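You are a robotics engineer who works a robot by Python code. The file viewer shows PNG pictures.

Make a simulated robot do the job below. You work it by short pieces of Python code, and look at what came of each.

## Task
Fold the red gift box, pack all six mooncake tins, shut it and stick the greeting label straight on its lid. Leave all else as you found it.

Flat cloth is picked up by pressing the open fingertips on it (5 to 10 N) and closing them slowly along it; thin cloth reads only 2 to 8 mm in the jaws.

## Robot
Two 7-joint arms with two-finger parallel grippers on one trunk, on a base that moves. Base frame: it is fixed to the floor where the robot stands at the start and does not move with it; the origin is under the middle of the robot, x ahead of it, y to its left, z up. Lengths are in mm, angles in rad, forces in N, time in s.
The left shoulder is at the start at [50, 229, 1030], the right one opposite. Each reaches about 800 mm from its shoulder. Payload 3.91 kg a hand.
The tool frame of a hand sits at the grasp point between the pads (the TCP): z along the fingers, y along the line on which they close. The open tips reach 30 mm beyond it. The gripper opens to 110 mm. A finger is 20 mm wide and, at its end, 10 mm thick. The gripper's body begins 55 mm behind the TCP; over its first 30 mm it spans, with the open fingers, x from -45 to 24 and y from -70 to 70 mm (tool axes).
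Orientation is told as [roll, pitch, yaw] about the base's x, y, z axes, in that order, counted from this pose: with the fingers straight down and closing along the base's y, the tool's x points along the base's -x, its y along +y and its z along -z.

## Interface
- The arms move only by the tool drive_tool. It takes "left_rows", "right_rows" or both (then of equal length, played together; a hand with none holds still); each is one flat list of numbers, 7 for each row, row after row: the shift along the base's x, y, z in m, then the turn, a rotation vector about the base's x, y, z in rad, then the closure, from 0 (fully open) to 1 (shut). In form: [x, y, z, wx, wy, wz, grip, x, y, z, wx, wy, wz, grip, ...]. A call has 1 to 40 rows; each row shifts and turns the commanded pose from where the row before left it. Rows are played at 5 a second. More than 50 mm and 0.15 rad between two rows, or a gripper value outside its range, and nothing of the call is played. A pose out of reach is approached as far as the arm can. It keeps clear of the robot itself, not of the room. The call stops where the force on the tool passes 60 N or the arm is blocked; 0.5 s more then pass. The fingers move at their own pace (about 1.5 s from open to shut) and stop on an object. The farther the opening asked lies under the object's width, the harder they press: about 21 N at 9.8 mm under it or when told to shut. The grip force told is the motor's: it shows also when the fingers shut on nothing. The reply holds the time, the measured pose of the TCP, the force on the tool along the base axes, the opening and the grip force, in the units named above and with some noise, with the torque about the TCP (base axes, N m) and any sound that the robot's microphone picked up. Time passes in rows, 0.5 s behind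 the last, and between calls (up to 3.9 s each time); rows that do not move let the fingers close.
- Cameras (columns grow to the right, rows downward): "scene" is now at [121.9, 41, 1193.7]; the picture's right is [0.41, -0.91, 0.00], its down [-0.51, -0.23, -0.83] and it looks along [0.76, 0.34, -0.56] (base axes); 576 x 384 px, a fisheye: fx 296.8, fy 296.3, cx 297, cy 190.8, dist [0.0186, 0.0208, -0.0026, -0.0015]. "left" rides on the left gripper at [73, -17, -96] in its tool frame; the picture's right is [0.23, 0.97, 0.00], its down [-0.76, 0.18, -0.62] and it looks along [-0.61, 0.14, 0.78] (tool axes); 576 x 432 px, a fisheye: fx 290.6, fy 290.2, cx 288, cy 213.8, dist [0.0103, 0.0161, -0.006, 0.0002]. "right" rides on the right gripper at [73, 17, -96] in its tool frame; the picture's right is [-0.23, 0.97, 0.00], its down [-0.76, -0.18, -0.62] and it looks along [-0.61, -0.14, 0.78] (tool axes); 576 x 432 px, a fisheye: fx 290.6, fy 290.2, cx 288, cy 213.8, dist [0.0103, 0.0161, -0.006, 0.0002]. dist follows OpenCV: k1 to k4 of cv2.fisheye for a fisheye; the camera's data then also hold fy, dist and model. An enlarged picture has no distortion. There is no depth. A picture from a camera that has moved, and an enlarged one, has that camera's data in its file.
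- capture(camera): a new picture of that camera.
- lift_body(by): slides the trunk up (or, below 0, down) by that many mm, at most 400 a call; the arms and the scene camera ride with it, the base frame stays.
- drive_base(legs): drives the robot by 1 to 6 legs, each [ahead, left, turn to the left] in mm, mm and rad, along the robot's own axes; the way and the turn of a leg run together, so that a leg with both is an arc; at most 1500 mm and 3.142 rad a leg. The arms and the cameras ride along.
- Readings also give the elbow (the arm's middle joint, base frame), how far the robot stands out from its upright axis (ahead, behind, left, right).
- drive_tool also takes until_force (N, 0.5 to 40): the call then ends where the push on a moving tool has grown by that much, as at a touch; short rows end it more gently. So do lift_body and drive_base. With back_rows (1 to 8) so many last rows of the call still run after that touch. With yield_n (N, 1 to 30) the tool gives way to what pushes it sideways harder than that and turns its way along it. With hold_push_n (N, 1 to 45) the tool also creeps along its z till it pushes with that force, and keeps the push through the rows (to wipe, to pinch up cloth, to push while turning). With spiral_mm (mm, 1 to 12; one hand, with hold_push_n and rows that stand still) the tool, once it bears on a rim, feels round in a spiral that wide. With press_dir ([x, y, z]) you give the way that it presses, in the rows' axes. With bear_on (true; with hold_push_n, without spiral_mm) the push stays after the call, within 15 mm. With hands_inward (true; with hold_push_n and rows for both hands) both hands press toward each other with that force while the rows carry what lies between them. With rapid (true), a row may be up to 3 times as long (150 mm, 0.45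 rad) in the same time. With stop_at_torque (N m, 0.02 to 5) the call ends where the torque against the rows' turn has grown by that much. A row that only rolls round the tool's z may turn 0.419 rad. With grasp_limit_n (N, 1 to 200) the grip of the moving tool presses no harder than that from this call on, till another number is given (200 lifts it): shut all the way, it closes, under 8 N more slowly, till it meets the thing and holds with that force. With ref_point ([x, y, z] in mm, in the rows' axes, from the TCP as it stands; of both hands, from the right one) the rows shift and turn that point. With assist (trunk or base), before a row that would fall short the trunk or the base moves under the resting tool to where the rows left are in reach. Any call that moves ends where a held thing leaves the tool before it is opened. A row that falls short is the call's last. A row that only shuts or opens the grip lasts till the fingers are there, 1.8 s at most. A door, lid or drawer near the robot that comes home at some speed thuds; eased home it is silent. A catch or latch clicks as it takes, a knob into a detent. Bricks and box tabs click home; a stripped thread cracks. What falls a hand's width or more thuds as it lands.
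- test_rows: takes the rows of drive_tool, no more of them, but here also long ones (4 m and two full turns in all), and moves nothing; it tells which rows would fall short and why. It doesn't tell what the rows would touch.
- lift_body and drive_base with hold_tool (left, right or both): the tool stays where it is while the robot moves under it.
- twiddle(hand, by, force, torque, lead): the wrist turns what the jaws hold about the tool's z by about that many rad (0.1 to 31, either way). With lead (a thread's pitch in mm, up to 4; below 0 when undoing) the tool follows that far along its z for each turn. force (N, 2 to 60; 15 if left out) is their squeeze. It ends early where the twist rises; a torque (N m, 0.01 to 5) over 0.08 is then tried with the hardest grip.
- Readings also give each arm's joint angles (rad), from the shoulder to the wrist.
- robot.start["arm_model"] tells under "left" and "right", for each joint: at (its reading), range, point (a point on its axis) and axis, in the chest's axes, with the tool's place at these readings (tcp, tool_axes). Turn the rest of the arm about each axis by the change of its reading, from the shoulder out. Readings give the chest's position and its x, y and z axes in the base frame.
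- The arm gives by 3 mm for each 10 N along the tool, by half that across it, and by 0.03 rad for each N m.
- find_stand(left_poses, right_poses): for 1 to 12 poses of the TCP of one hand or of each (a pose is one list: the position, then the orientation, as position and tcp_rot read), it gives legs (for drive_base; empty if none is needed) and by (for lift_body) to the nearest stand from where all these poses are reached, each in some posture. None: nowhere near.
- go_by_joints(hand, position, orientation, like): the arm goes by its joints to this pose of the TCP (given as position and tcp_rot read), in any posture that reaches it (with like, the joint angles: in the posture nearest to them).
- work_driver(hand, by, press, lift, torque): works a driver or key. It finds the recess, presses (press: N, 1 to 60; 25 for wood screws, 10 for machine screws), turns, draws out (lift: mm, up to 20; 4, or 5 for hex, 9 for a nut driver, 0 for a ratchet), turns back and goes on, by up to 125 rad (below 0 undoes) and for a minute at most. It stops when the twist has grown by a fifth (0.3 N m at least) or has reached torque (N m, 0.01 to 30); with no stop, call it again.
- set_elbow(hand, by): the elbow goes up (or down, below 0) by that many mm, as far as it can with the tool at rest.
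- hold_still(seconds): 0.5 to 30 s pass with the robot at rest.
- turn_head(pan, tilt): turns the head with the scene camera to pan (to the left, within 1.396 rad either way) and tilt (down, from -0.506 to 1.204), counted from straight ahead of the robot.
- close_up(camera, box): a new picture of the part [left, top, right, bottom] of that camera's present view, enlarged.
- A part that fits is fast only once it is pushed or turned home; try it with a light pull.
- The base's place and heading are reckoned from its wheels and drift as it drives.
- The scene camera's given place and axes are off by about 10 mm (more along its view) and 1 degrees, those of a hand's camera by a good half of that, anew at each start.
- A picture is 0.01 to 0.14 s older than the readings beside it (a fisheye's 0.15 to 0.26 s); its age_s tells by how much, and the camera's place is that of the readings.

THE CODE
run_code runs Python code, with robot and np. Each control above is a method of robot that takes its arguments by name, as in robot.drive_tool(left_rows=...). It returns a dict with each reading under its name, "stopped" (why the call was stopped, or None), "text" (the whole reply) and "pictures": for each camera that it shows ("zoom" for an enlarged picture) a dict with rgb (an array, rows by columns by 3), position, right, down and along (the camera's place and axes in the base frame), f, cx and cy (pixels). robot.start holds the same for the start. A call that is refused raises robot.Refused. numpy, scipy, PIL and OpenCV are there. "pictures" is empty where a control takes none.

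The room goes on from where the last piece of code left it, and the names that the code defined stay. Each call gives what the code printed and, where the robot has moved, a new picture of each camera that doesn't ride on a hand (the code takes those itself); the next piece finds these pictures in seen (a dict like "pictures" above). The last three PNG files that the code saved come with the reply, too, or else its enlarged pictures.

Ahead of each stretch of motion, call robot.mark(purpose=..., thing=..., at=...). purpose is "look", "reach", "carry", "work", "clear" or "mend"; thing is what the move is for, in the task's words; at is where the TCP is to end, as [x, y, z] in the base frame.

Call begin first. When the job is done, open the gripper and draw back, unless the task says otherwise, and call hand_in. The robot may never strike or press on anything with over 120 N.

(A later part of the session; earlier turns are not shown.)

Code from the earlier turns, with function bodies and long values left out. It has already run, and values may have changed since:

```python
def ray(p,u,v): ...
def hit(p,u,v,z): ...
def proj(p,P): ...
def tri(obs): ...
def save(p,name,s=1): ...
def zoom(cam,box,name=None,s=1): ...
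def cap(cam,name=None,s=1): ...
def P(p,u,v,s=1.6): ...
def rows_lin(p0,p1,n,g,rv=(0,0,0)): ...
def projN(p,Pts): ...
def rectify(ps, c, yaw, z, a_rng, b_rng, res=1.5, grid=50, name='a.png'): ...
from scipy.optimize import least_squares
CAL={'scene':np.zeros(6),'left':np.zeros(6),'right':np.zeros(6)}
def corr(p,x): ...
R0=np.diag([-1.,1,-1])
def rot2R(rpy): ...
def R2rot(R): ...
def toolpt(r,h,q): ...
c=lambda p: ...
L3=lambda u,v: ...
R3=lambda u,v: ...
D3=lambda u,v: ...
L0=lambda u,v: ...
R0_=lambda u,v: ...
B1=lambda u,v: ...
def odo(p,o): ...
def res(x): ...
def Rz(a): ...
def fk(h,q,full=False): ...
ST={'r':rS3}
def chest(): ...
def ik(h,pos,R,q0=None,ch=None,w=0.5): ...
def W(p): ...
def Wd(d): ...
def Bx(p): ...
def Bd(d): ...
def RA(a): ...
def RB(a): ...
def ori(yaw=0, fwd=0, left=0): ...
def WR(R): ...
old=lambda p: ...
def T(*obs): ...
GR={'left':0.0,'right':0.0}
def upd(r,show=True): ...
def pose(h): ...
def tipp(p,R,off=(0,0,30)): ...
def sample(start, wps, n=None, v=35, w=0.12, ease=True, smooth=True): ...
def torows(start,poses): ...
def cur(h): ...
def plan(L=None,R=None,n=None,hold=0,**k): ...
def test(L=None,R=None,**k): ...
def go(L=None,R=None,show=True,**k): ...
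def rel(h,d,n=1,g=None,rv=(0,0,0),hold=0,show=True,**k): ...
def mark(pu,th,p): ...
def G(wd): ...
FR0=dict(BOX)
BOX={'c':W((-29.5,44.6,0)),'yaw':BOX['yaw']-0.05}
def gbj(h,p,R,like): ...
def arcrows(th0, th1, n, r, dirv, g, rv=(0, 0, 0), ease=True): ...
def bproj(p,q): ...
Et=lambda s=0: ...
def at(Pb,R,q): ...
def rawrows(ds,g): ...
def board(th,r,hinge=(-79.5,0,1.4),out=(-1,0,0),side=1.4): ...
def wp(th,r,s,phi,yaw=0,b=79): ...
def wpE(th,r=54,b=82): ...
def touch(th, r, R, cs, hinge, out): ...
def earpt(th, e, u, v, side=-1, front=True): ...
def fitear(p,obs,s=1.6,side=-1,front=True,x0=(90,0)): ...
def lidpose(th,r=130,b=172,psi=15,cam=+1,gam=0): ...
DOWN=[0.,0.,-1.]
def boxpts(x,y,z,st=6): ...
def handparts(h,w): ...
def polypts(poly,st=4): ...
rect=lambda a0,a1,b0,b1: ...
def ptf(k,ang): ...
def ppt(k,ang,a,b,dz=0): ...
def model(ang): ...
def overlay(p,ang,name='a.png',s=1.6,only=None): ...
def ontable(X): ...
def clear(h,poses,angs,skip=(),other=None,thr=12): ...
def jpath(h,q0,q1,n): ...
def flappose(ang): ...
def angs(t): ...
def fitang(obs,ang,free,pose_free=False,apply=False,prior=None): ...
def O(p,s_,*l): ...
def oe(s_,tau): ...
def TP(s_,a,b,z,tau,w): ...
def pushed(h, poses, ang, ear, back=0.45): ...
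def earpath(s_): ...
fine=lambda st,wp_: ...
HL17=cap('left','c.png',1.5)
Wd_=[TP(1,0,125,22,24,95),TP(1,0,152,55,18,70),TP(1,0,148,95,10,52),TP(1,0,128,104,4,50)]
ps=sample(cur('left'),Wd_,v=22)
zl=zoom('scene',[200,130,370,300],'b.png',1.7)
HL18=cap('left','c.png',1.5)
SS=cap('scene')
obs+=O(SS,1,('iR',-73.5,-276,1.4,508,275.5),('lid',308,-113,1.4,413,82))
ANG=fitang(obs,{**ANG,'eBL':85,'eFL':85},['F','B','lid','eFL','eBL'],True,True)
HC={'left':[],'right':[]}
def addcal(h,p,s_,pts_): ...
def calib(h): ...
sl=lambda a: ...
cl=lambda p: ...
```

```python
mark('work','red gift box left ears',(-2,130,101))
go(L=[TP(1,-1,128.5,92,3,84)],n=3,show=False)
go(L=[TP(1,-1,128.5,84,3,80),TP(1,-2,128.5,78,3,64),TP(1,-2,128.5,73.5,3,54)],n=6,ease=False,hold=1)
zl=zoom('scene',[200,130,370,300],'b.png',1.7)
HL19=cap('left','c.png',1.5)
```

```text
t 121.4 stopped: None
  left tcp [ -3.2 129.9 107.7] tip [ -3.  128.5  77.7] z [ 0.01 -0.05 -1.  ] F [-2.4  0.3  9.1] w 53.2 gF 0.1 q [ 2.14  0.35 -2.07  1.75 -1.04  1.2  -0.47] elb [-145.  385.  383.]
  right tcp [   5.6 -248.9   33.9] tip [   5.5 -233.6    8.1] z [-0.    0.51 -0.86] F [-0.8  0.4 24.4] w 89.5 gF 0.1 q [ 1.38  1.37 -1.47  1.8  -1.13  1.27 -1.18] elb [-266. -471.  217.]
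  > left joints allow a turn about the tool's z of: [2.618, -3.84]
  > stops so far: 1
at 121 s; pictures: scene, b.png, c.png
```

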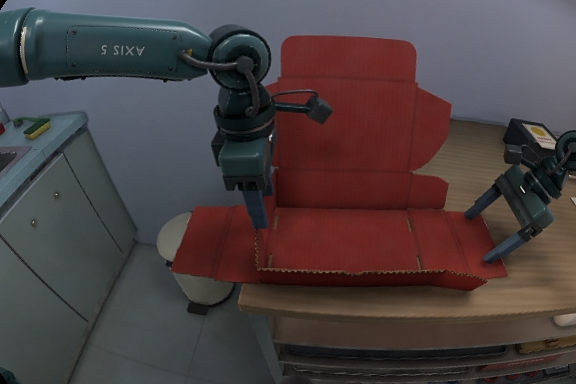

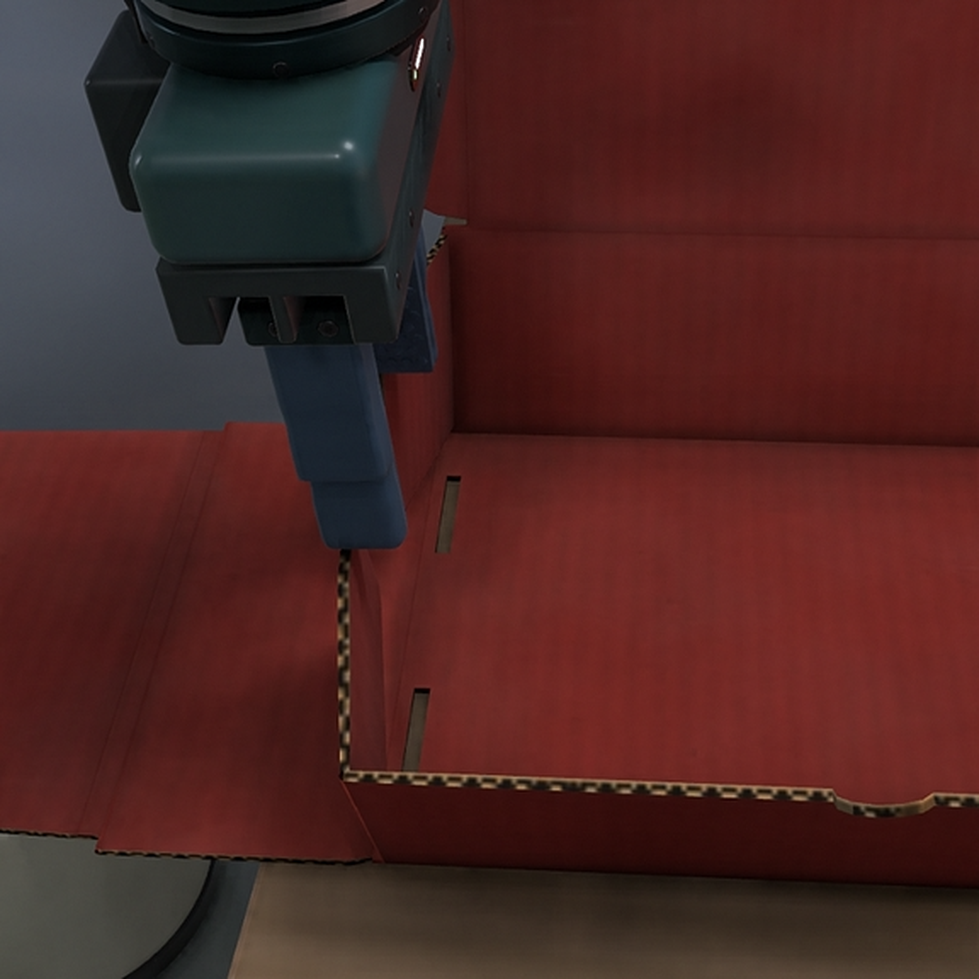

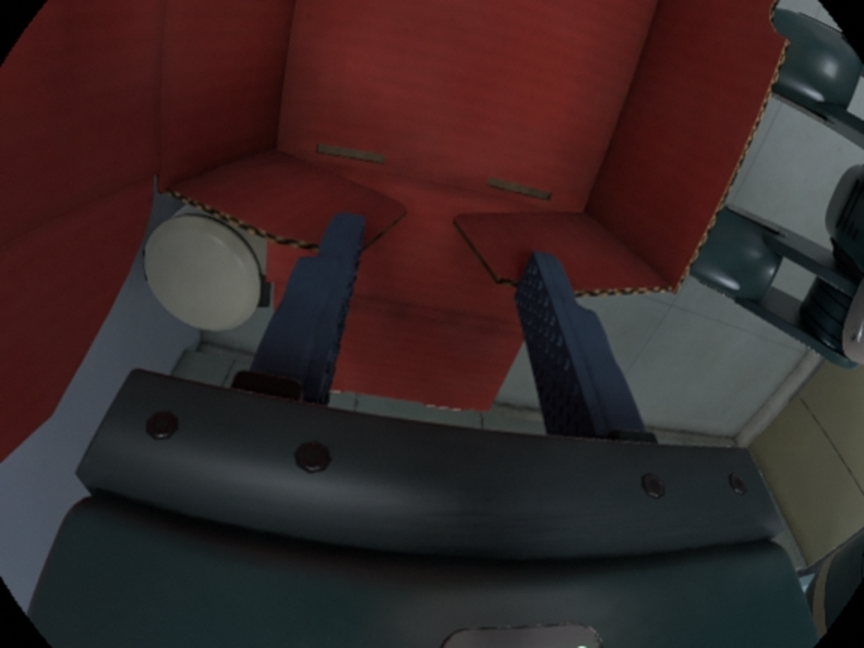

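```python
rows=[]
for w_ in (48,42,36,32): rows+=[0,0,-0.002,0,0,0,G(w_)]
r=upd(robot.drive_tool(left_rows=rows+[0,0,0,0,0,0,G(32)]*2));GR['left']=G(32)
zl=zoom('scene',[200,130,370,300],'b.png',1.7)
HL19=cap('left','c.png',1.5)
```

```text
t 122.7 stopped: None
  left tcp [ -3.  129.7 100.6] tip [ -3.1 128.2  70.6] z [-0.   -0.05 -1.  ] F [-0.5  0.6  9. ] w 30.9 gF 0.0 q [ 2.13  0.35 -2.07  1.75 -1.05  1.19 -0.46] elb [-141.  387.  379.]
  right tcp [   5.6 -248.9   33.8] tip [   5.5 -233.5    8. ] z [-0.    0.51 -0.86] F [-1.3  0.6 25.8] w 89.5 gF 0.1 q [ 1.38  1.37 -1.47  1.8  -1.13  1.27 -1.18] elb [-266. -471.  217.]
  > left joints allow a turn about the tool's z of: [2.618, -3.84]
  > stops so far: 1
at 123 s; pictures: scene, b.png, c.png
```

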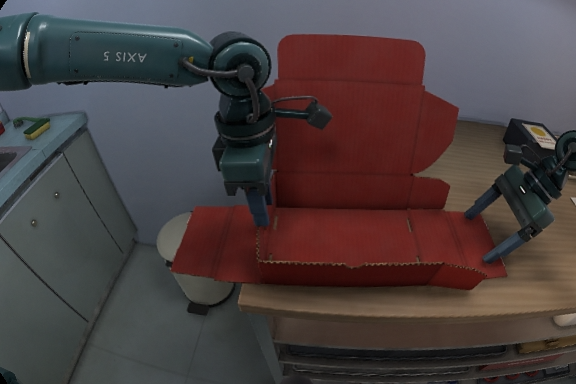

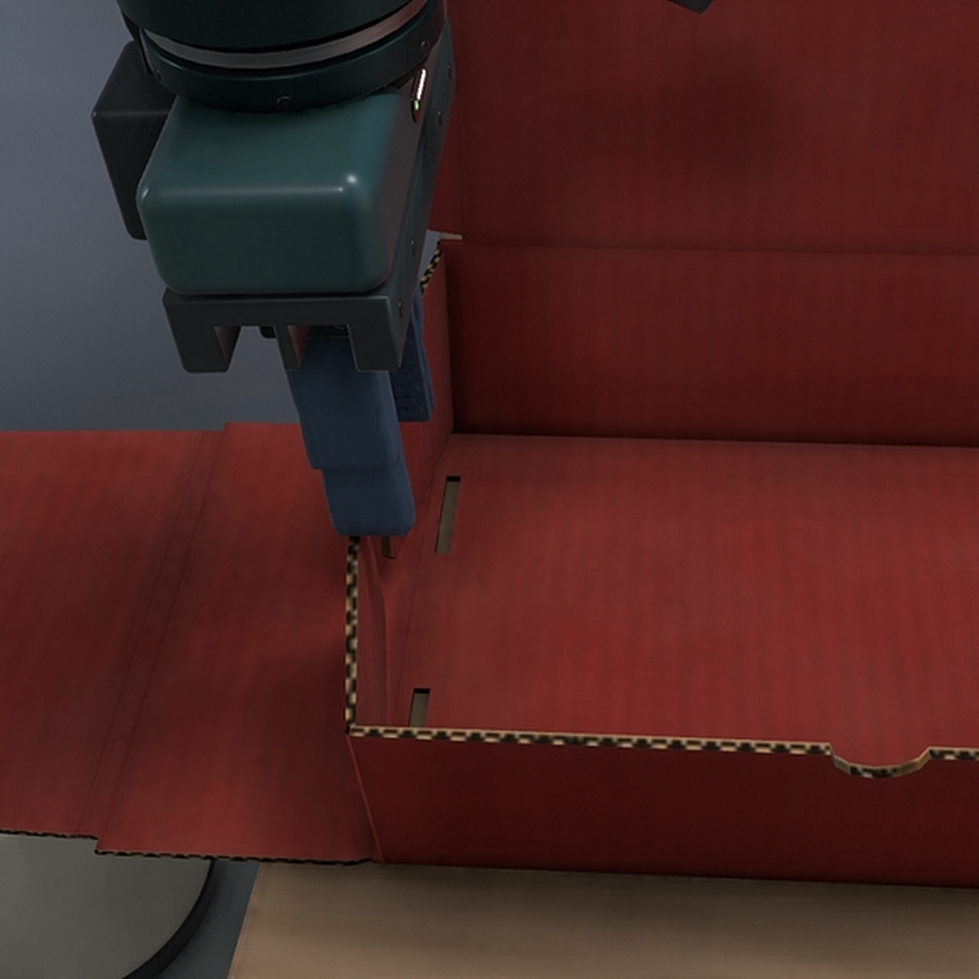

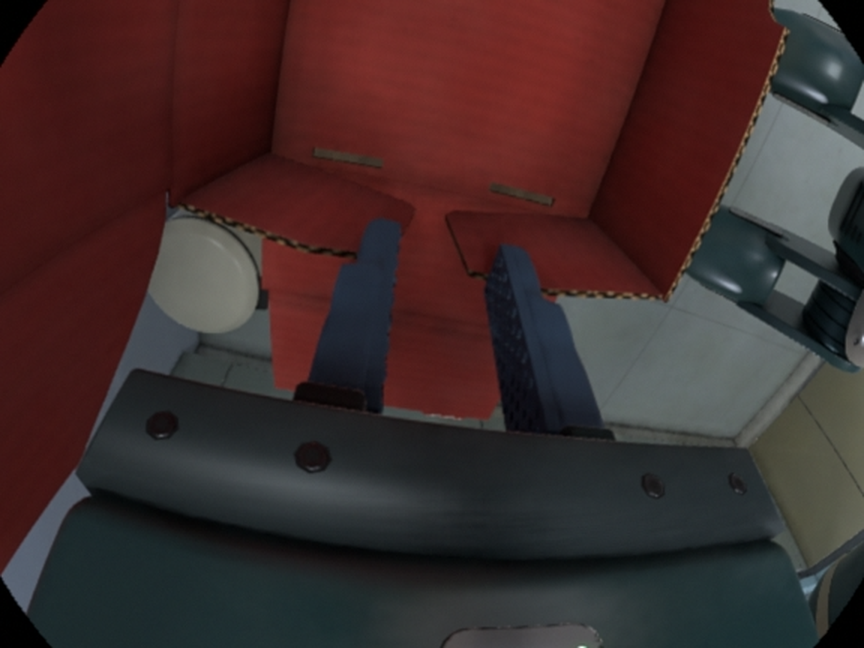

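```python
rows=[]
for w_ in (28,24): rows+=[0,0,-0.002,0,0,0,G(w_)]
r=upd(robot.drive_tool(left_rows=rows),show=False);GR['left']=G(24)
r=rel('left',(0,0,0),n=5,hold_push_n=24,press_dir=DOWN,bear_on=True)
zl=zoom('scene',[200,130,370,300],'b.png',1.7)
zr=zoom('scene',[380,130,530,300],'a.png',1.7)
HL19=cap('left','c.png',1.5)
```

```text
t 124.6 stopped: None
  left tcp [ -3.  129.9  94.3] tip [ -3.  128.3  64.3] z [ 0.   -0.05 -1.  ] F [-2.3  3.2 22.6] w 19.2 gF 0.1 q [ 2.12  0.35 -2.08  1.75 -1.07  1.18 -0.46] elb [-139.  386.  380.]
  right tcp [   5.6 -248.9   33.9] tip [   5.5 -233.6    8.1] z [-0.    0.51 -0.86] F [ 0.7  0.3 24.6] w 89.5 gF 0.0 q [ 1.38  1.37 -1.47  1.8  -1.13  1.27 -1.18] elb [-266. -471.  218.]
  > left joints allow a turn about the tool's z of: [2.618, -3.84]
  > stops so far: 1
at 125 s; pictures: scene, b.png, a.png, c.png
```

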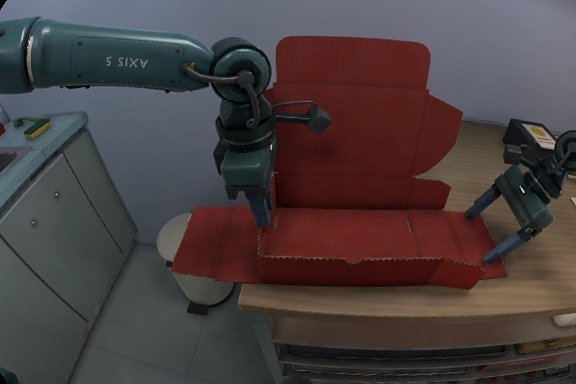

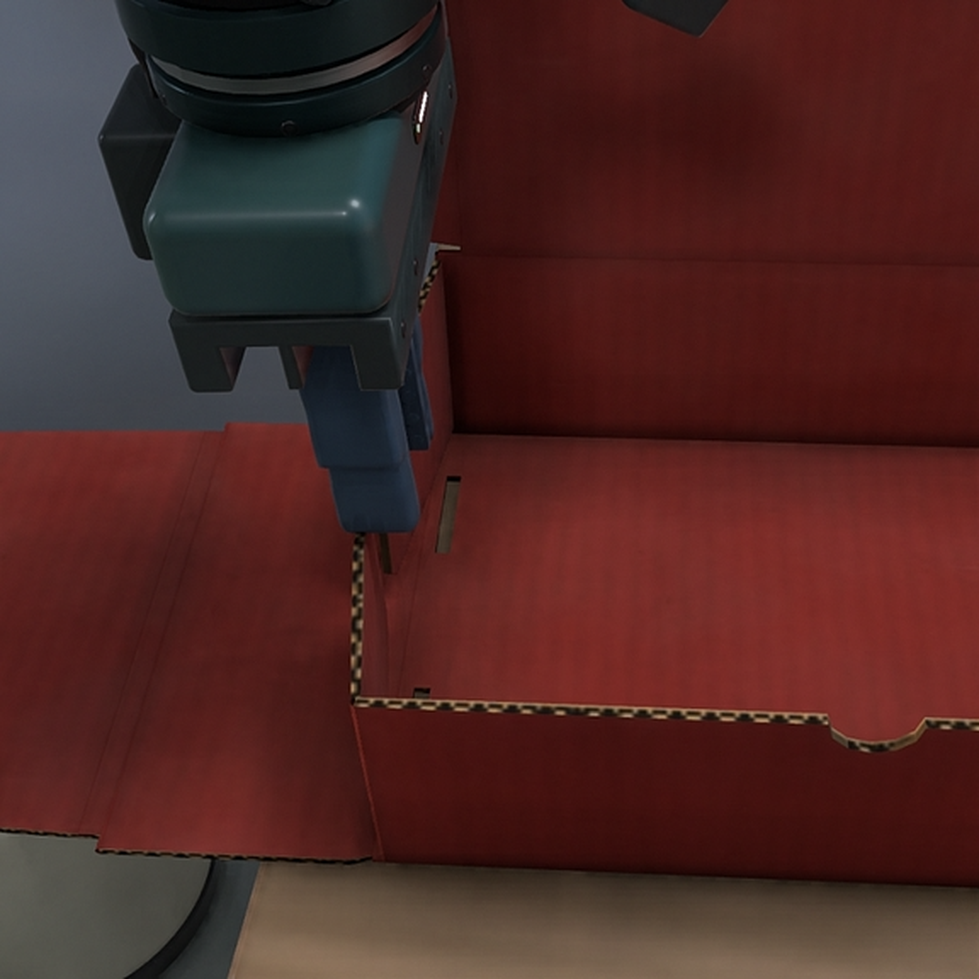

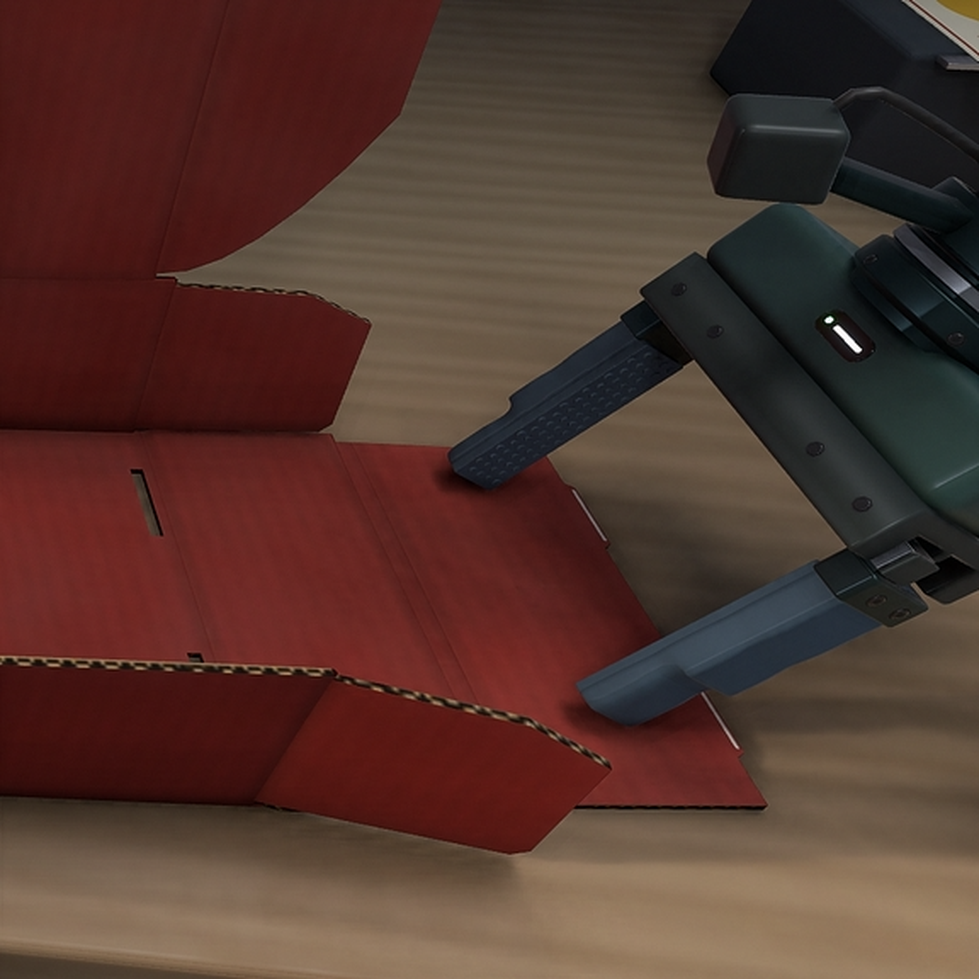

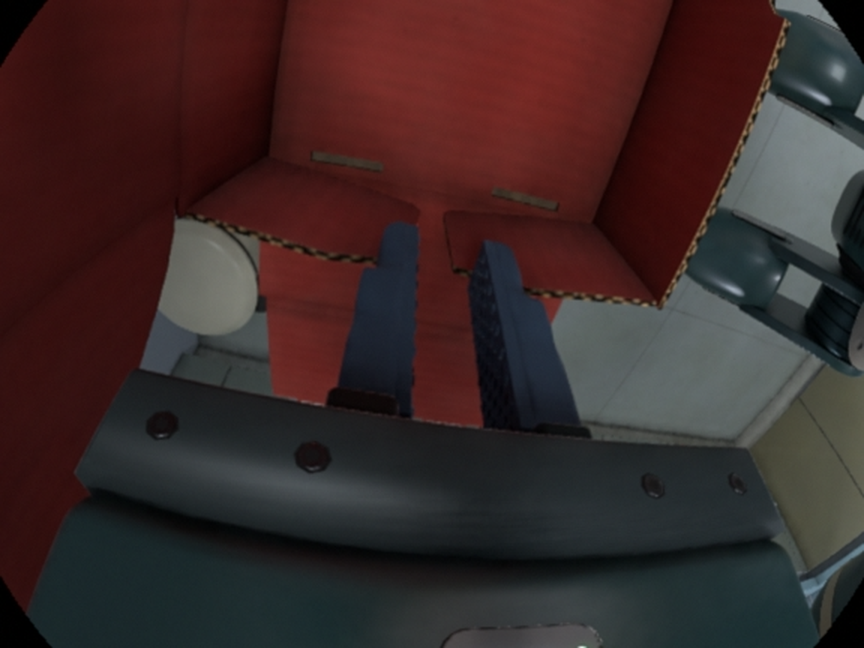

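```python
SS=cap('scene')
obs=O(zl,1.7,('base',58.3,120,1.4,447,476),('base',-26,120,1.4,414,688),('F',-152.5,121.5,0,355,702),('B',152.5,121.5,1.4,440,252),('oL',80.5,198,1.4,226,423),('oL',-80.5,198,1.4,94,850))
obs+=O(zr,1.7,('base',58.3,-115.3,1.4,131,469),('base',-26,-115.3,1.4,188,654),('F',-152.5,-121.5,0,333,673),('eFR',-135.5,-196.5,0,610,767),('B',152.5,-121.5,1.4,176,279),('eBR',135.5,-196.5,1.4,370,325),('iR',-73.5,-276,1.4,766,805),('oR',80.5,-198,1.4,331,434))
obs+=O(SS,1,('lid',308,-113,1.4,428,88))
ANG=fitang(obs,ANG,['F','B','lid','eFR','eBR'],True,True)
overlay(cl(HL19),ANG,s=1.6)
print(ppt('lid',ANG,308,0))
```

```text
{'F': 88.1, 'B': 83.2, 'lid': -0.0, 'eFR': -11.3, 'eBR': 0.2, 'da': 0.4, 'db': 1.0, 'mrad': 0.1} [-3. -1. -3. -1. -6. -1. -6. -1. -1.  1.  1. -2. -0. -0. -0. -1.  3. -1.
  6. -2.  0. -1.  4. -3.  4. -1.  1. -0. -0.  0.]
[106.57678951   0.         228.29005581]
at 125 s; pictures: a.png
```

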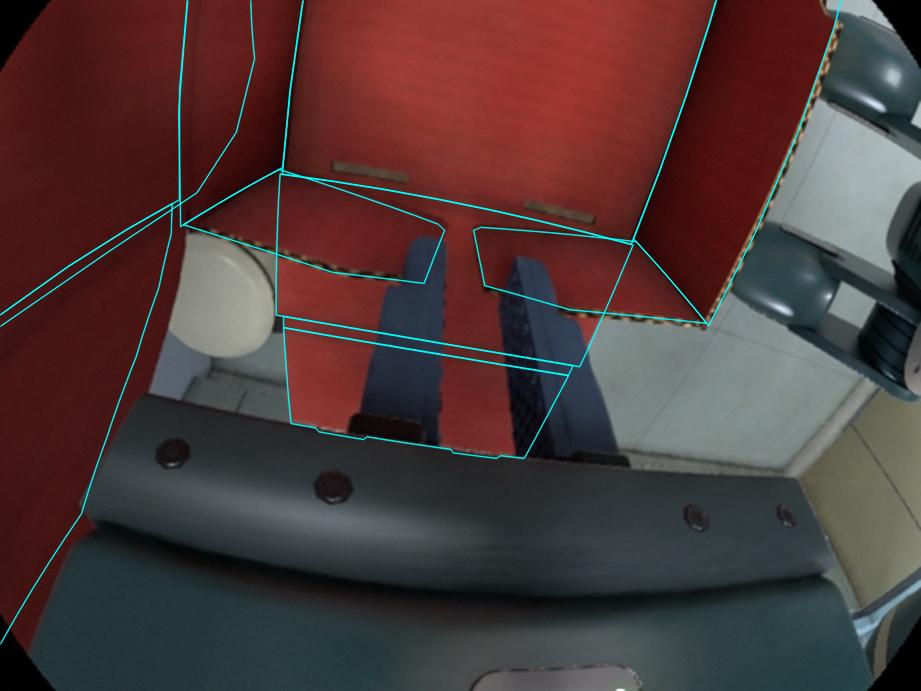

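```python
mark('work','red gift box right ears',(0,-227,52))
r=rel('right',(28,4,36),n=2,g=G(50),show=False)
def earpath(s_,db,df):
    A=[TP(s_,100+db,214,40,45,5),TP(s_,126+db,205,38,50,0),TP(s_,126+db,170,38,52,0),TP(s_,100+db,166,37,52,0),TP(s_,74+db,163,36,50,0),TP(s_,54+db*.6,152,36,50,0),TP(s_,44+db*.5,131,36,50,0)]
    B=[TP(s_,8,170,40,50,0),TP(s_,-60,218,42,50,0),TP(s_,-122+df,214,42,50,0),TP(s_,-130+df,172,36,50,0),TP(s_,-100+df,166,34,50,0),TP(s_,-72+df,163,34,50,0),TP(s_,-52+df*.6,152,34,48,0),TP(s_,-42+df*.5,131,34,45,0)]
    C=[TP(s_,-12,165,34,40,0),TP(s_,0,200,32,33,30),TP(s_,0,208,28,27,92)]
    return A,B,C
A_,B_,C_=earpath(-1,-10,7)
A_[0]=TP(-1,75,224,36,42,5);A_[1]=TP(-1,116,216,38,48,0)
psA=sample(cur('right'),A_,v=22,w=0.13);psB=sample(psA[-1],B_,v=28);psC=sample(psB[-1],C_,v=16)
print(len(psA),len(psB),len(psC))
print(pushed('right',fine(cur('right'),A_),ANG,'eBR')[::3])
print(pushed('right',fine(psA[-1],B_),ANG,'eFR')[::3])
skR=[(f,e) for f in('f+','f-') for e in('eBR','eFR')]
clear('right',psA[:8],ANG,other=cur('left'));clear('right',psA,ANG,skip=skR);clear('right',psB,{**ANG,'eBR':42},skip=[(f,'eFR') for f in('f+','f-')]);clear('right',psC,{**ANG,'eBR':42,'eFR':42})
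print(robot.test_rows(right_rows=torows(cur('right'),psA+psB+psC))['text'])
print(Rz(-BOX['yaw'])@(FR0['c']+Rz(FR0['yaw'])@[147,-257,0]-BOX['c']))
```

```text
12 14 7
[0, 0, 0, 0, 0, 0, 0, 0, 0, 0, 0, 0, 0, 14, 27, 41, 54, 66, 80, 90]
[-11, -11, -11, -11, -11, -11, -11, -11, -11, -11, -11, -11, -11, -11, -11, -11, -11, -11, -11, -11, -11, -4, 8, 25, 40, 53, 67, 80, 91]
   ('f+', 'eBR') rows 7 - 7 min (7, 5.3)
   ('f-', 'eBR') rows 7 - 7 min (7, -1.0)
   ('cam', 'fR') rows 8 - 10 min (9, 2.6)
   ('f+', 'eBR') rows 0 - 1 min (0, -0.3)
   ('f-', 'eBR') rows 0 - 0 min (0, 2.5)
   ('f+', 'eFR') rows 0 - 1 min (0, -0.4)
   ('f-', 'eFR') rows 0 - 4 min (0, -0.4)
every row is in reach
[ 263.00387157 -488.14935481   -1.6       ]
at 126 s; pictures: scene
```

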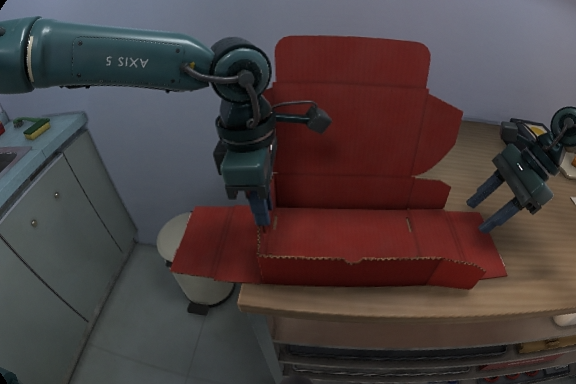

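```python
A_=[TP(-1,75,224,38,45,5),TP(-1,116,216,40,56,0),TP(-1,116,172,40,60,0),TP(-1,90,167,39,60,0),TP(-1,64,163,38,56,0),TP(-1,48,152,36,52,0),TP(-1,39,131,36,50,0)]
C_=[TP(-1,-8,165,34,40,0),TP(-1,0,204,32,33,8),TP(-1,0,210,26,27,92)]
psA=sample(cur('right'),A_,v=22,w=0.13);psB=sample(psA[-1],B_,v=28);psC=sample(psB[-1],C_,v=16)
clear('right',psA,ANG,skip=skR);clear('right',psC,{**ANG,'eBR':42,'eFR':42})
r=upd(robot.drive_tool(right_rows=torows(cur('right'),psA+psB+psC+[psC[-1]]*3)));GR['right']=G(92)
SS=cap('scene')
zr=zoom('scene',[370,140,530,300],'b.png',1.7)
HR5=cap('right','c.png',1.5)
```

```text
('cam', 'fR') rows 9 - 10 min (9, 9.4)
   ('f+', 'eFR') rows 0 - 1 min (0, 0.5)
   ('f-', 'eFR') rows 0 - 3 min (1, -0.3)
t 133.5 stopped: None
  left tcp [ -3.4 127.2  94.2] tip [ -3.5 125.9  64.2] z [-0.   -0.05 -1.  ] F [-3.4  3.7 23.8] w 19.1 gF 0.0 q [ 2.11  0.35 -2.08  1.75 -1.07  1.18 -0.46] elb [-139.  385.  380.]
  right tcp [   2.2 -224.    51.8] tip [   2.2 -210.4   25.1] z [ 0.    0.46 -0.89] F [-0.1  0.2 -0.6] w 92.2 gF 0.0 q [ 1.38  1.33 -1.39  1.89 -1.22  1.31 -1.  ] elb [-251. -469.  215.]
  > right joints allow a turn about the tool's z of: [4.014, -1.92]
  > stops so far: 1
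at 133 s; pictures: scene, b.png, c.png
```

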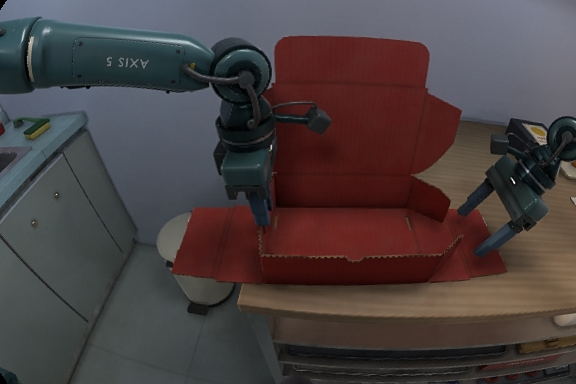

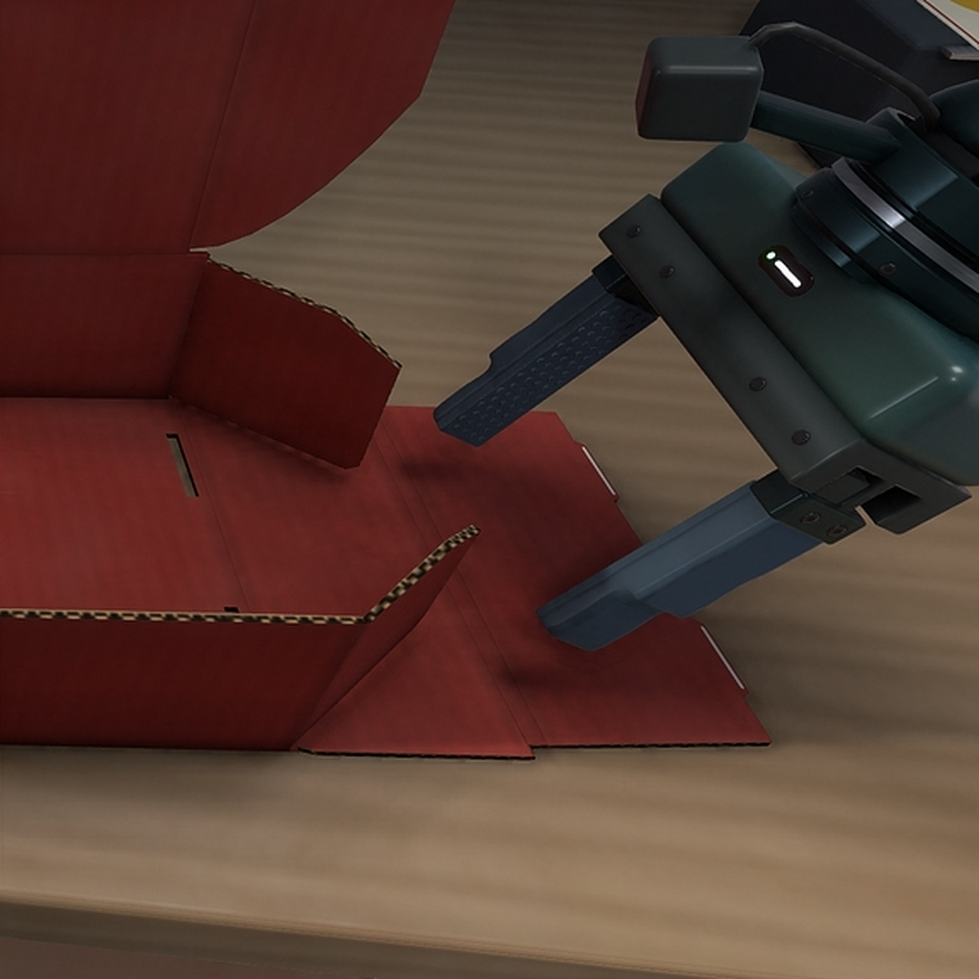

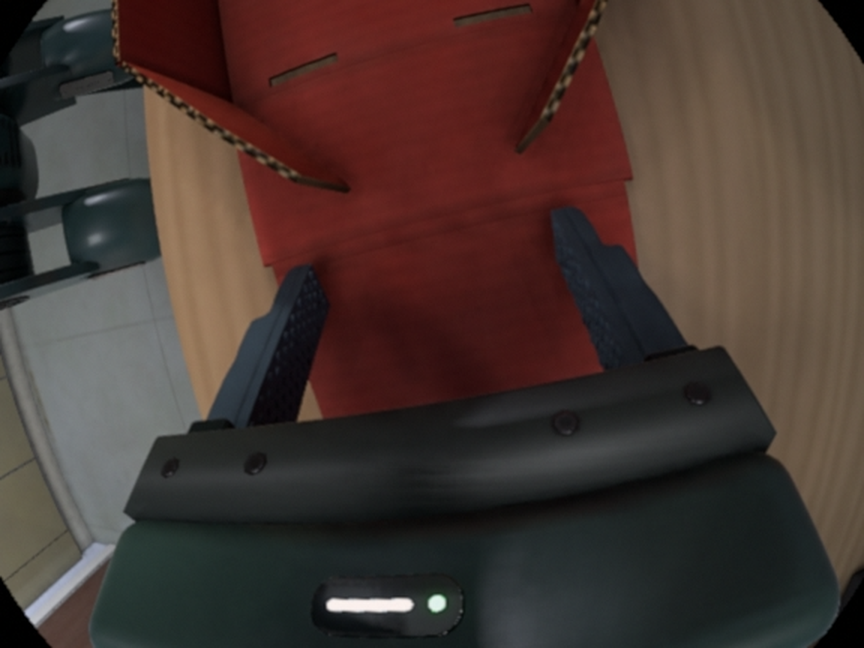

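```python
zl=zoom('scene',[200,130,370,300],'a.png',1.7)
obs=O(zr,1.7,('base',58.3,-115.3,1.4,166,434),('base',-26,-115.3,1.4,224,607),('F',-152.5,-121.5,0,365,622),('eFR',-135.5,-196.5,0,477,528),('B',152.5,-121.5,1.4,208,254),('eBR',135.5,-196.5,0,399,366),('iR',-73.5,-276,1.4,770,741),('oR',-80.5,-198,1.4,534,755),('iR',73.5,-276,1.4,555,412))
obs+=O(SS,1,('iL',-73.5,276,1.4,172.5,273),('iL',73.5,276,1.4,194,208))
ANG=fitang(obs,{**ANG,'eFR':42,'eBR':42},['F','B','eFR','eBR'],True,True)
slr=lambda a:W((a,-117.6,2.8))
addcal('right',HR5,1.5,[(slr(-58.3),271,84),(slr(-26),338,58),(slr(26),454,23),(slr(58.3),532,8),(W((-80.5,-198,2.8)),263,266),(W((80.5,-198,2.8)),632,179),(W(ppt('F',ANG,-152.5,-121.5)),120,65)])
addcal('right',HR5,1.5,[(toolpt(ST['r'],'right',[10,-46.1,30]),313,267),(toolpt(ST['r'],'right',[-10,-46.1,30]),329,306),(toolpt(ST['r'],'right',[10,46.1,30]),553,212)])
calib('right');cr=lambda p:corr(p,CAL['right'])
D_=[TP(-1,0,170,22,26,92),TP(-1,0,135,18,25,92),TP(-1,0,106,15,25,94),TP(-1,0,89,14,25,108)]
psD=sample(cur('right'),D_,v=15)
print(pushed('right',psD,ANG,'eBR'),pushed('right',psD,ANG,'eFR'))
clear('right',psD,{**ANG,'eBR':160,'eFR':160},skip=skR,thr=6,other=cur('left'))
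go(R=D_,v=15,hold=3)
zr=zoom('scene',[340,140,500,300],'b.png',1.7)
HR6=cap('right','c.png',1.5)
```

```text
{'F': 88.4, 'B': 84.5, 'eFR': 39.8, 'eBR': 39.1, 'da': 2.9, 'db': -0.7, 'mrad': 17.3} [-1. -0. -1.  1.  1. -1.  1. -2. -0.  1. -0. -0.  2.  0. -1.  0.  0.  0.
 -2.  0.  0. -0.]
right [-1.4600e-02  4.6000e-03  1.7700e-02 -2.6679e+00  4.8120e-01 -8.6427e+00] rms mm 2.009
[39, 39, 41, 51, 66, 86, 113, 137, 155, 162] [40, 40, 40, 50, 65, 86, 115, 137, 157, 164]
   clear
t 136.1 stopped: None
  left tcp [ -4.1 128.1  94.2] tip [ -4.2 126.7  64.2] z [-0.   -0.05 -1.  ] F [-3.2  3.7 24.6] w 19.1 gF 0.1 q [ 2.12  0.35 -2.08  1.75 -1.06  1.18 -0.46] elb [-139.  388.  376.]
  right tcp [  -0.8 -101.7   40.5] tip [ -0.9 -89.1  13.3] z [-0.    0.42 -0.91] F [ 0.2 -1.8 -0.1] w 107.3 gF 0.1 q [ 1.42  1.04 -1.45  1.97 -1.38  1.24 -0.64] elb [-182. -416.  207.]
  > right joints allow a turn about the tool's z of: [3.665, -2.269]
  > stops so far: 1
at 136 s; pictures: scene, a.png, b.png, c.png
```

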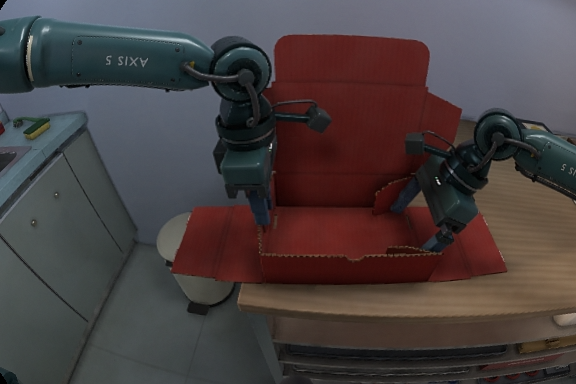

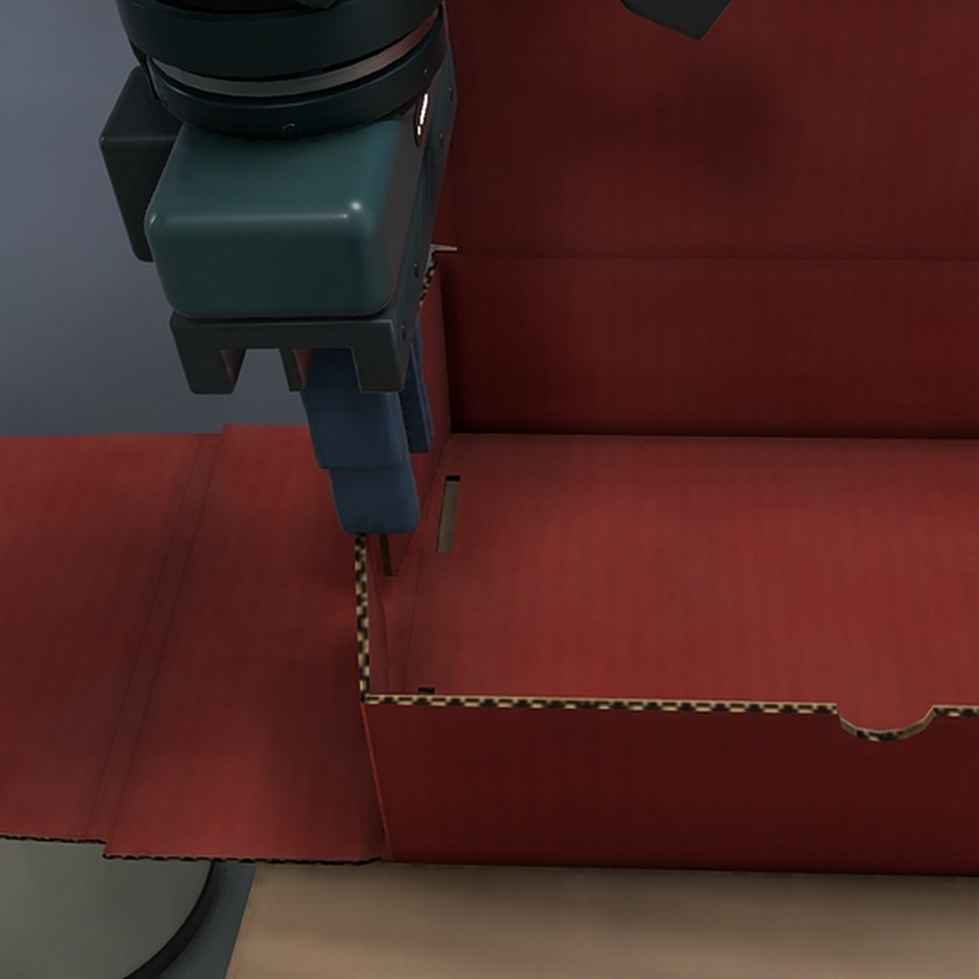

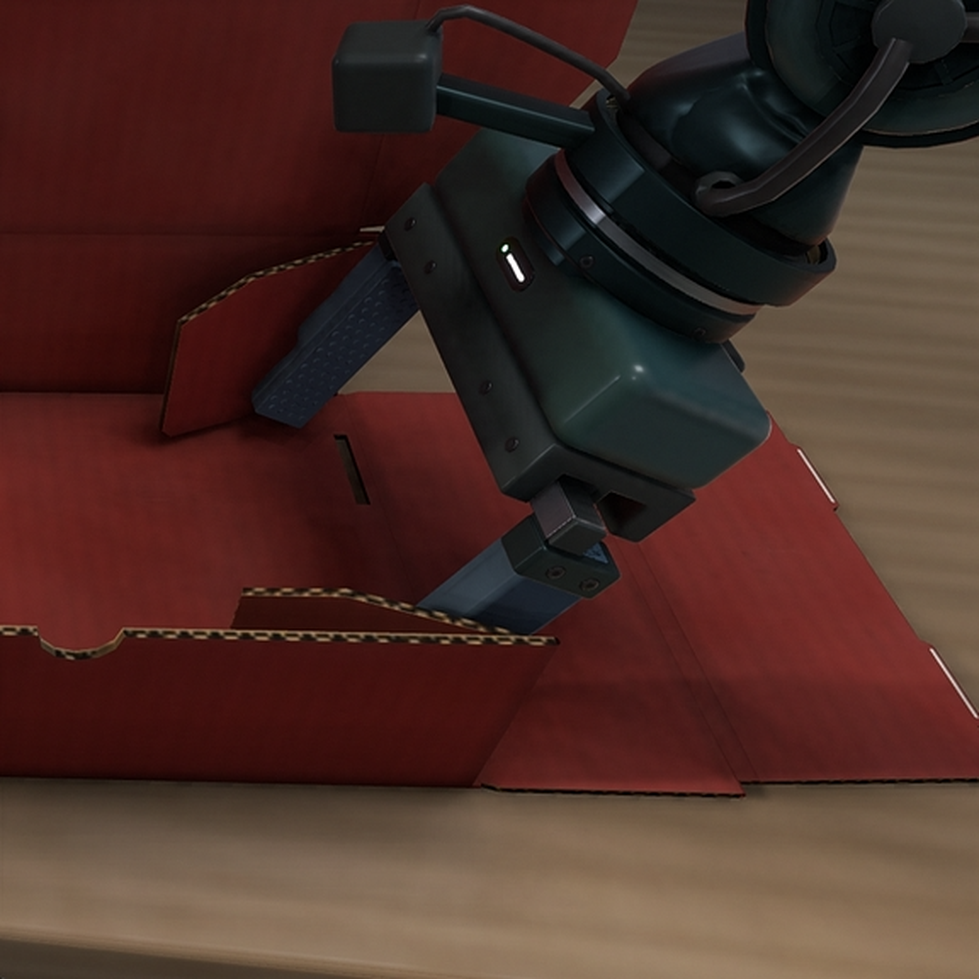

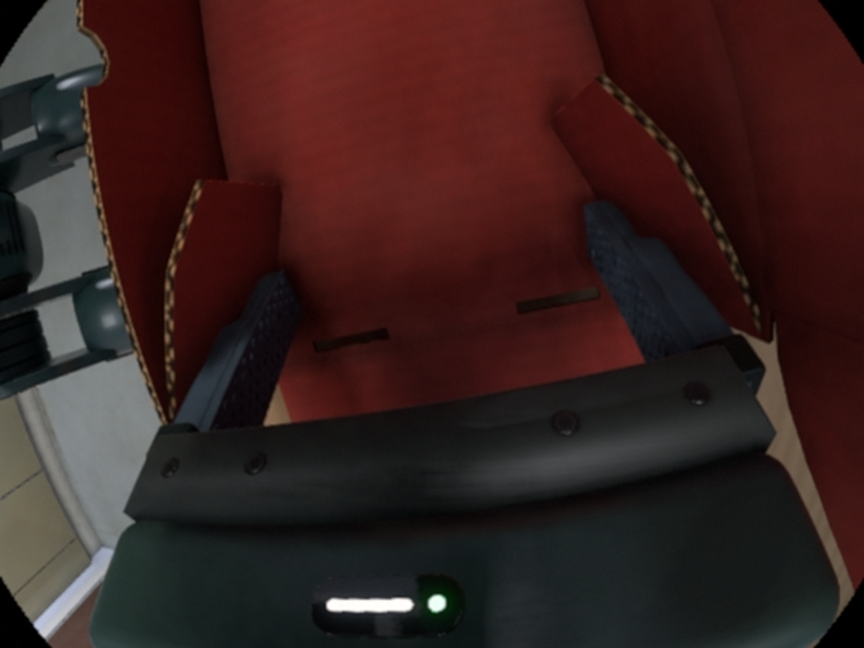

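```python
addcal('right',HR6,1.5,[(slr(-58.3),315,348),(slr(-26),388,333),(slr(26),518,308),(slr(58.3),598,294)]);calib('right')
wd=96;g=G(wd)
Rh=RA(2.1)@R0
EtR=lambda s=0,w=96:np.array([0,-w/2,30.-s])
print((Rh@EtR()).round(1),(Rh@np.array([0,-58,30.])).round(1),(Rh@np.array([0,48,30.])).round(1))
mark('reach','red gift box right side wall',(0,-234,32))
Wr=[TP(-1,0,128,22,25,100),TP(-1,0,175,32,22,96),(at((0,-272,38),RA(6)@ori(-35),EtR()),RA(6)@ori(-35),g),(at((0,-281.5,8),Rh,EtR()),Rh,g)]
ps=sample(cur('right'),Wr,v=24,w=0.14)
clear('right',ps[3:],{**ANG,'eBR':83,'eFR':83},thr=6)
go(R=Wr,v=24,w=0.14,hold=1)
HR7=cap('right','c.png',1.5)
r=rel('right',(0,0,-10),n=6,until_force=2.5)
p,R_=pose('right');print('E',p+R_@EtR())
zr=zoom('scene',[380,150,540,310],'b.png',1.7)
```

```text
right [-1.3800e-02  2.9000e-03  1.3200e-02 -1.7142e+00  5.8150e-01 -8.6025e+00] rms mm 1.8339999999999999
[  0.  -46.9 -31.7] [  0.  -56.9 -32.1] [  0.   49.1 -28.2]
   clear
t 140.5 stopped: None
  left tcp [ -4.  128.1  94.1] tip [ -4.1 126.8  64.1] z [-0.   -0.05 -1.  ] F [-2.2  3.  24.5] w 19.3 gF 0.0 q [ 2.12  0.35 -2.08  1.75 -1.06  1.18 -0.46] elb [-139.  388.  376.]
  right tcp [  -0.  -232.8   40.4] tip [ 1.000e-01 -2.318e+02  1.040e+01] z [ 0.    0.04 -1.  ] F [0.7 0.1 0.7] w 95.5 gF 0.1 q [ 1.45  1.18 -1.43  1.94 -1.58  1.59 -2.34] elb [-221. -441.  216.]
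  > right joints allow a turn about the tool's z of: [5.236, -0.524]
  > stops so far: 1
t 142.5 stopped: stopped in row 6 (right hand): the force on the tool changed by as much as was asked; the commanded pose now lies on the row's line, as far along as the tool got
  left tcp [ -4.  128.1  94.1] tip [ -4.1 126.8  64.1] z [-0.   -0.05 -1.  ] F [-3.3  2.4 24.2] w 19.3 gF 0.0 q [ 2.12  0.35 -2.08  1.75 -1.06  1.18 -0.46] elb [-139.  388.  376.]
  right tcp [   0.4 -232.7   31.6] tip [   0.5 -231.7    1.6] z [ 0.    0.04 -1.  ] F [ 0.6 -0.3 -0.3] w 95.5 gF 0.1 q [ 1.44  1.18 -1.44  1.94 -1.6   1.57 -2.34] elb [-222. -441.  213.]
  > right joints allow a turn about the tool's z of: [5.236, -0.524]
  > stops so far: 1
  > stopped in row 6 (right hand): the force on the tool changed by as much as was asked; the commanded pose now lies on the row's line, as far along as the tool got
E [ 6.74655017e-01 -2.79626283e+02 -6.11414210e-02]
at 142 s; pictures: scene, c.png, b.png
```

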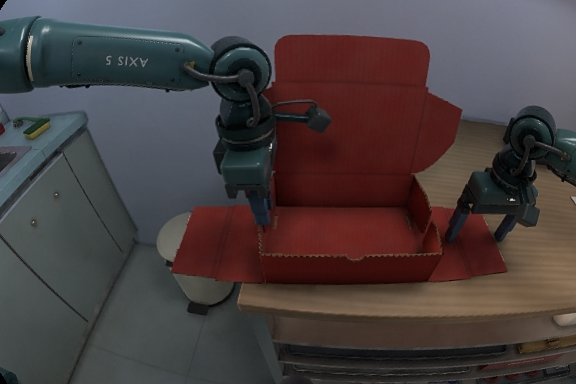

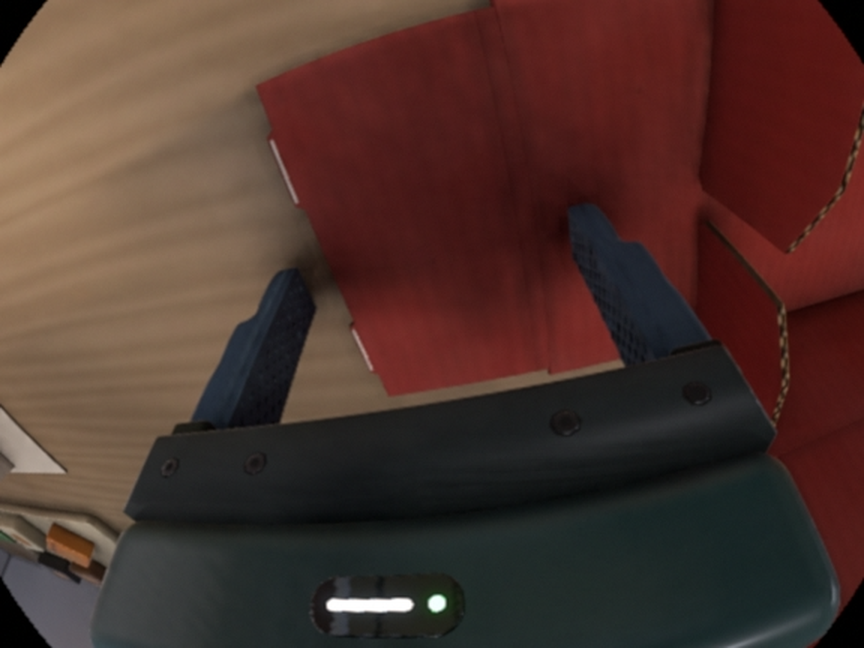

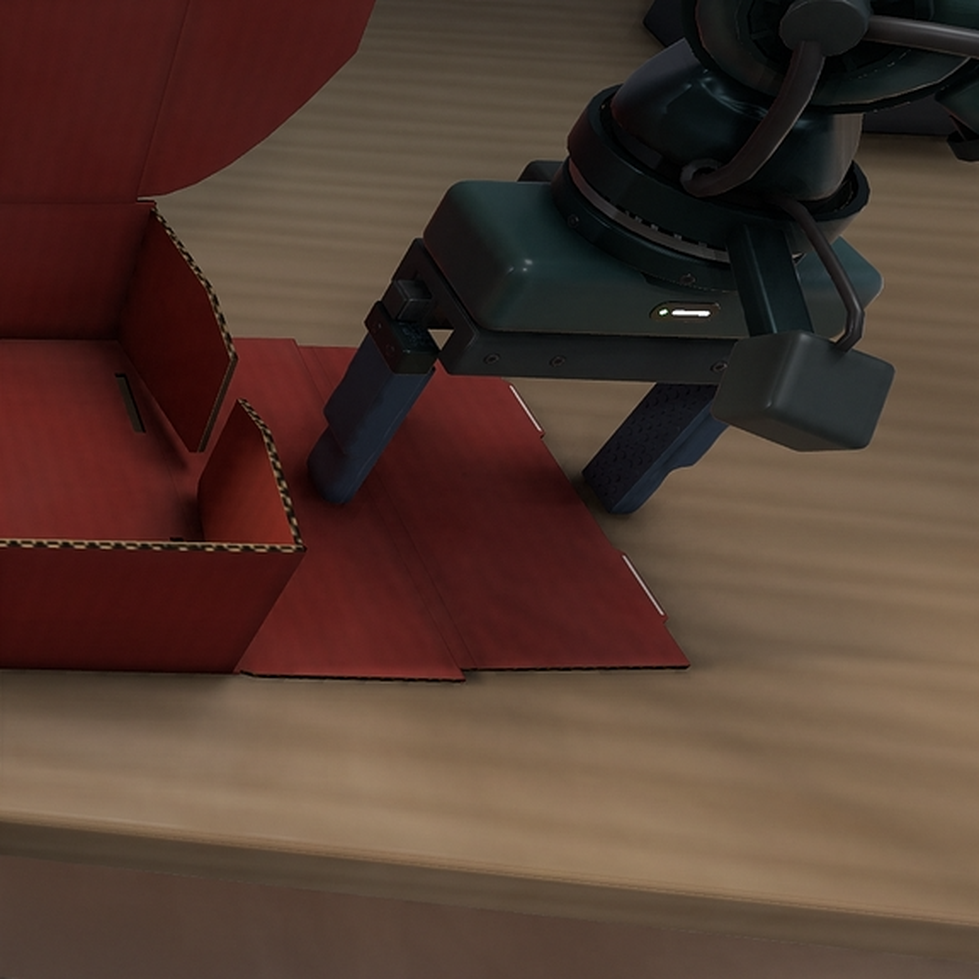

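```python
PB=[float(x) for x in Wd((0,1,0))]
mark('work','red gift box right side wall',(0,-226,63))
r=rel('right',(0,2,-0.3),n=1,hold=4,hold_push_n=5,press_dir=PB,bear_on=True)
p,R_=pose('right');print('E',p+R_@EtR())
rows=arcrows(0,12,7,151,(0,1,0),g)+[0,0,0,0,0,0,g]*1
r=upd(robot.drive_tool(right_rows=rows,hold_push_n=5,press_dir=PB,bear_on=True))
p,R_=pose('right');print('E',p+R_@EtR())
zr=zoom('scene',[380,150,540,310],'b.png',1.7)
HR8=cap('right','c.png',1.5)
```

```text
t 143.8 stopped: None
  left tcp [ -3.9 128.1  94.1] tip [ -4.  126.8  64.1] z [-0.   -0.04 -1.  ] F [-4.   3.5 24.2] w 19.3 gF 0.1 q [ 2.12  0.35 -2.08  1.75 -1.06  1.18 -0.46] elb [-139.  388.  376.]
  right tcp [  -0.5 -226.7   32.3] tip [  -0.3 -225.8    2.3] z [ 0.    0.03 -1.  ] F [-0.4 -4.7  0.7] w 96.3 gF 1.9 q [ 1.44  1.16 -1.44  1.95 -1.6   1.57 -2.31] elb [-217. -437.  214.]
  > right joints allow a turn about the tool's z of: [5.236, -0.698]
  > stops so far: 1
E [  -0.29393241 -273.73992253    0.87410781]
t 145.6 stopped: None
  left tcp [ -3.9 128.   94.1] tip [ -4.  126.6  64.1] z [-0.   -0.05 -1.  ] F [-3.2  3.  23.9] w 19.3 gF 0.2 q [ 2.12  0.35 -2.08  1.75 -1.06  1.18 -0.46] elb [-139.  388.  376.]
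  right tcp [  -0.7 -219.8   63.6] tip [  -0.5 -218.9   33.6] z [ 0.    0.03 -1.  ] F [ 0.8 -2.8  0.1] w 96.2 gF 1.6 q [ 1.49  1.15 -1.4   1.95 -1.55  1.65 -2.29] elb [-211. -439.  220.]
  > right joints allow a turn about the tool's z of: [5.236, -0.698]
  > stops so far: 1
E [  -0.47600548 -266.83001302   32.17410781]
at 146 s; pictures: scene, b.png, c.png
```

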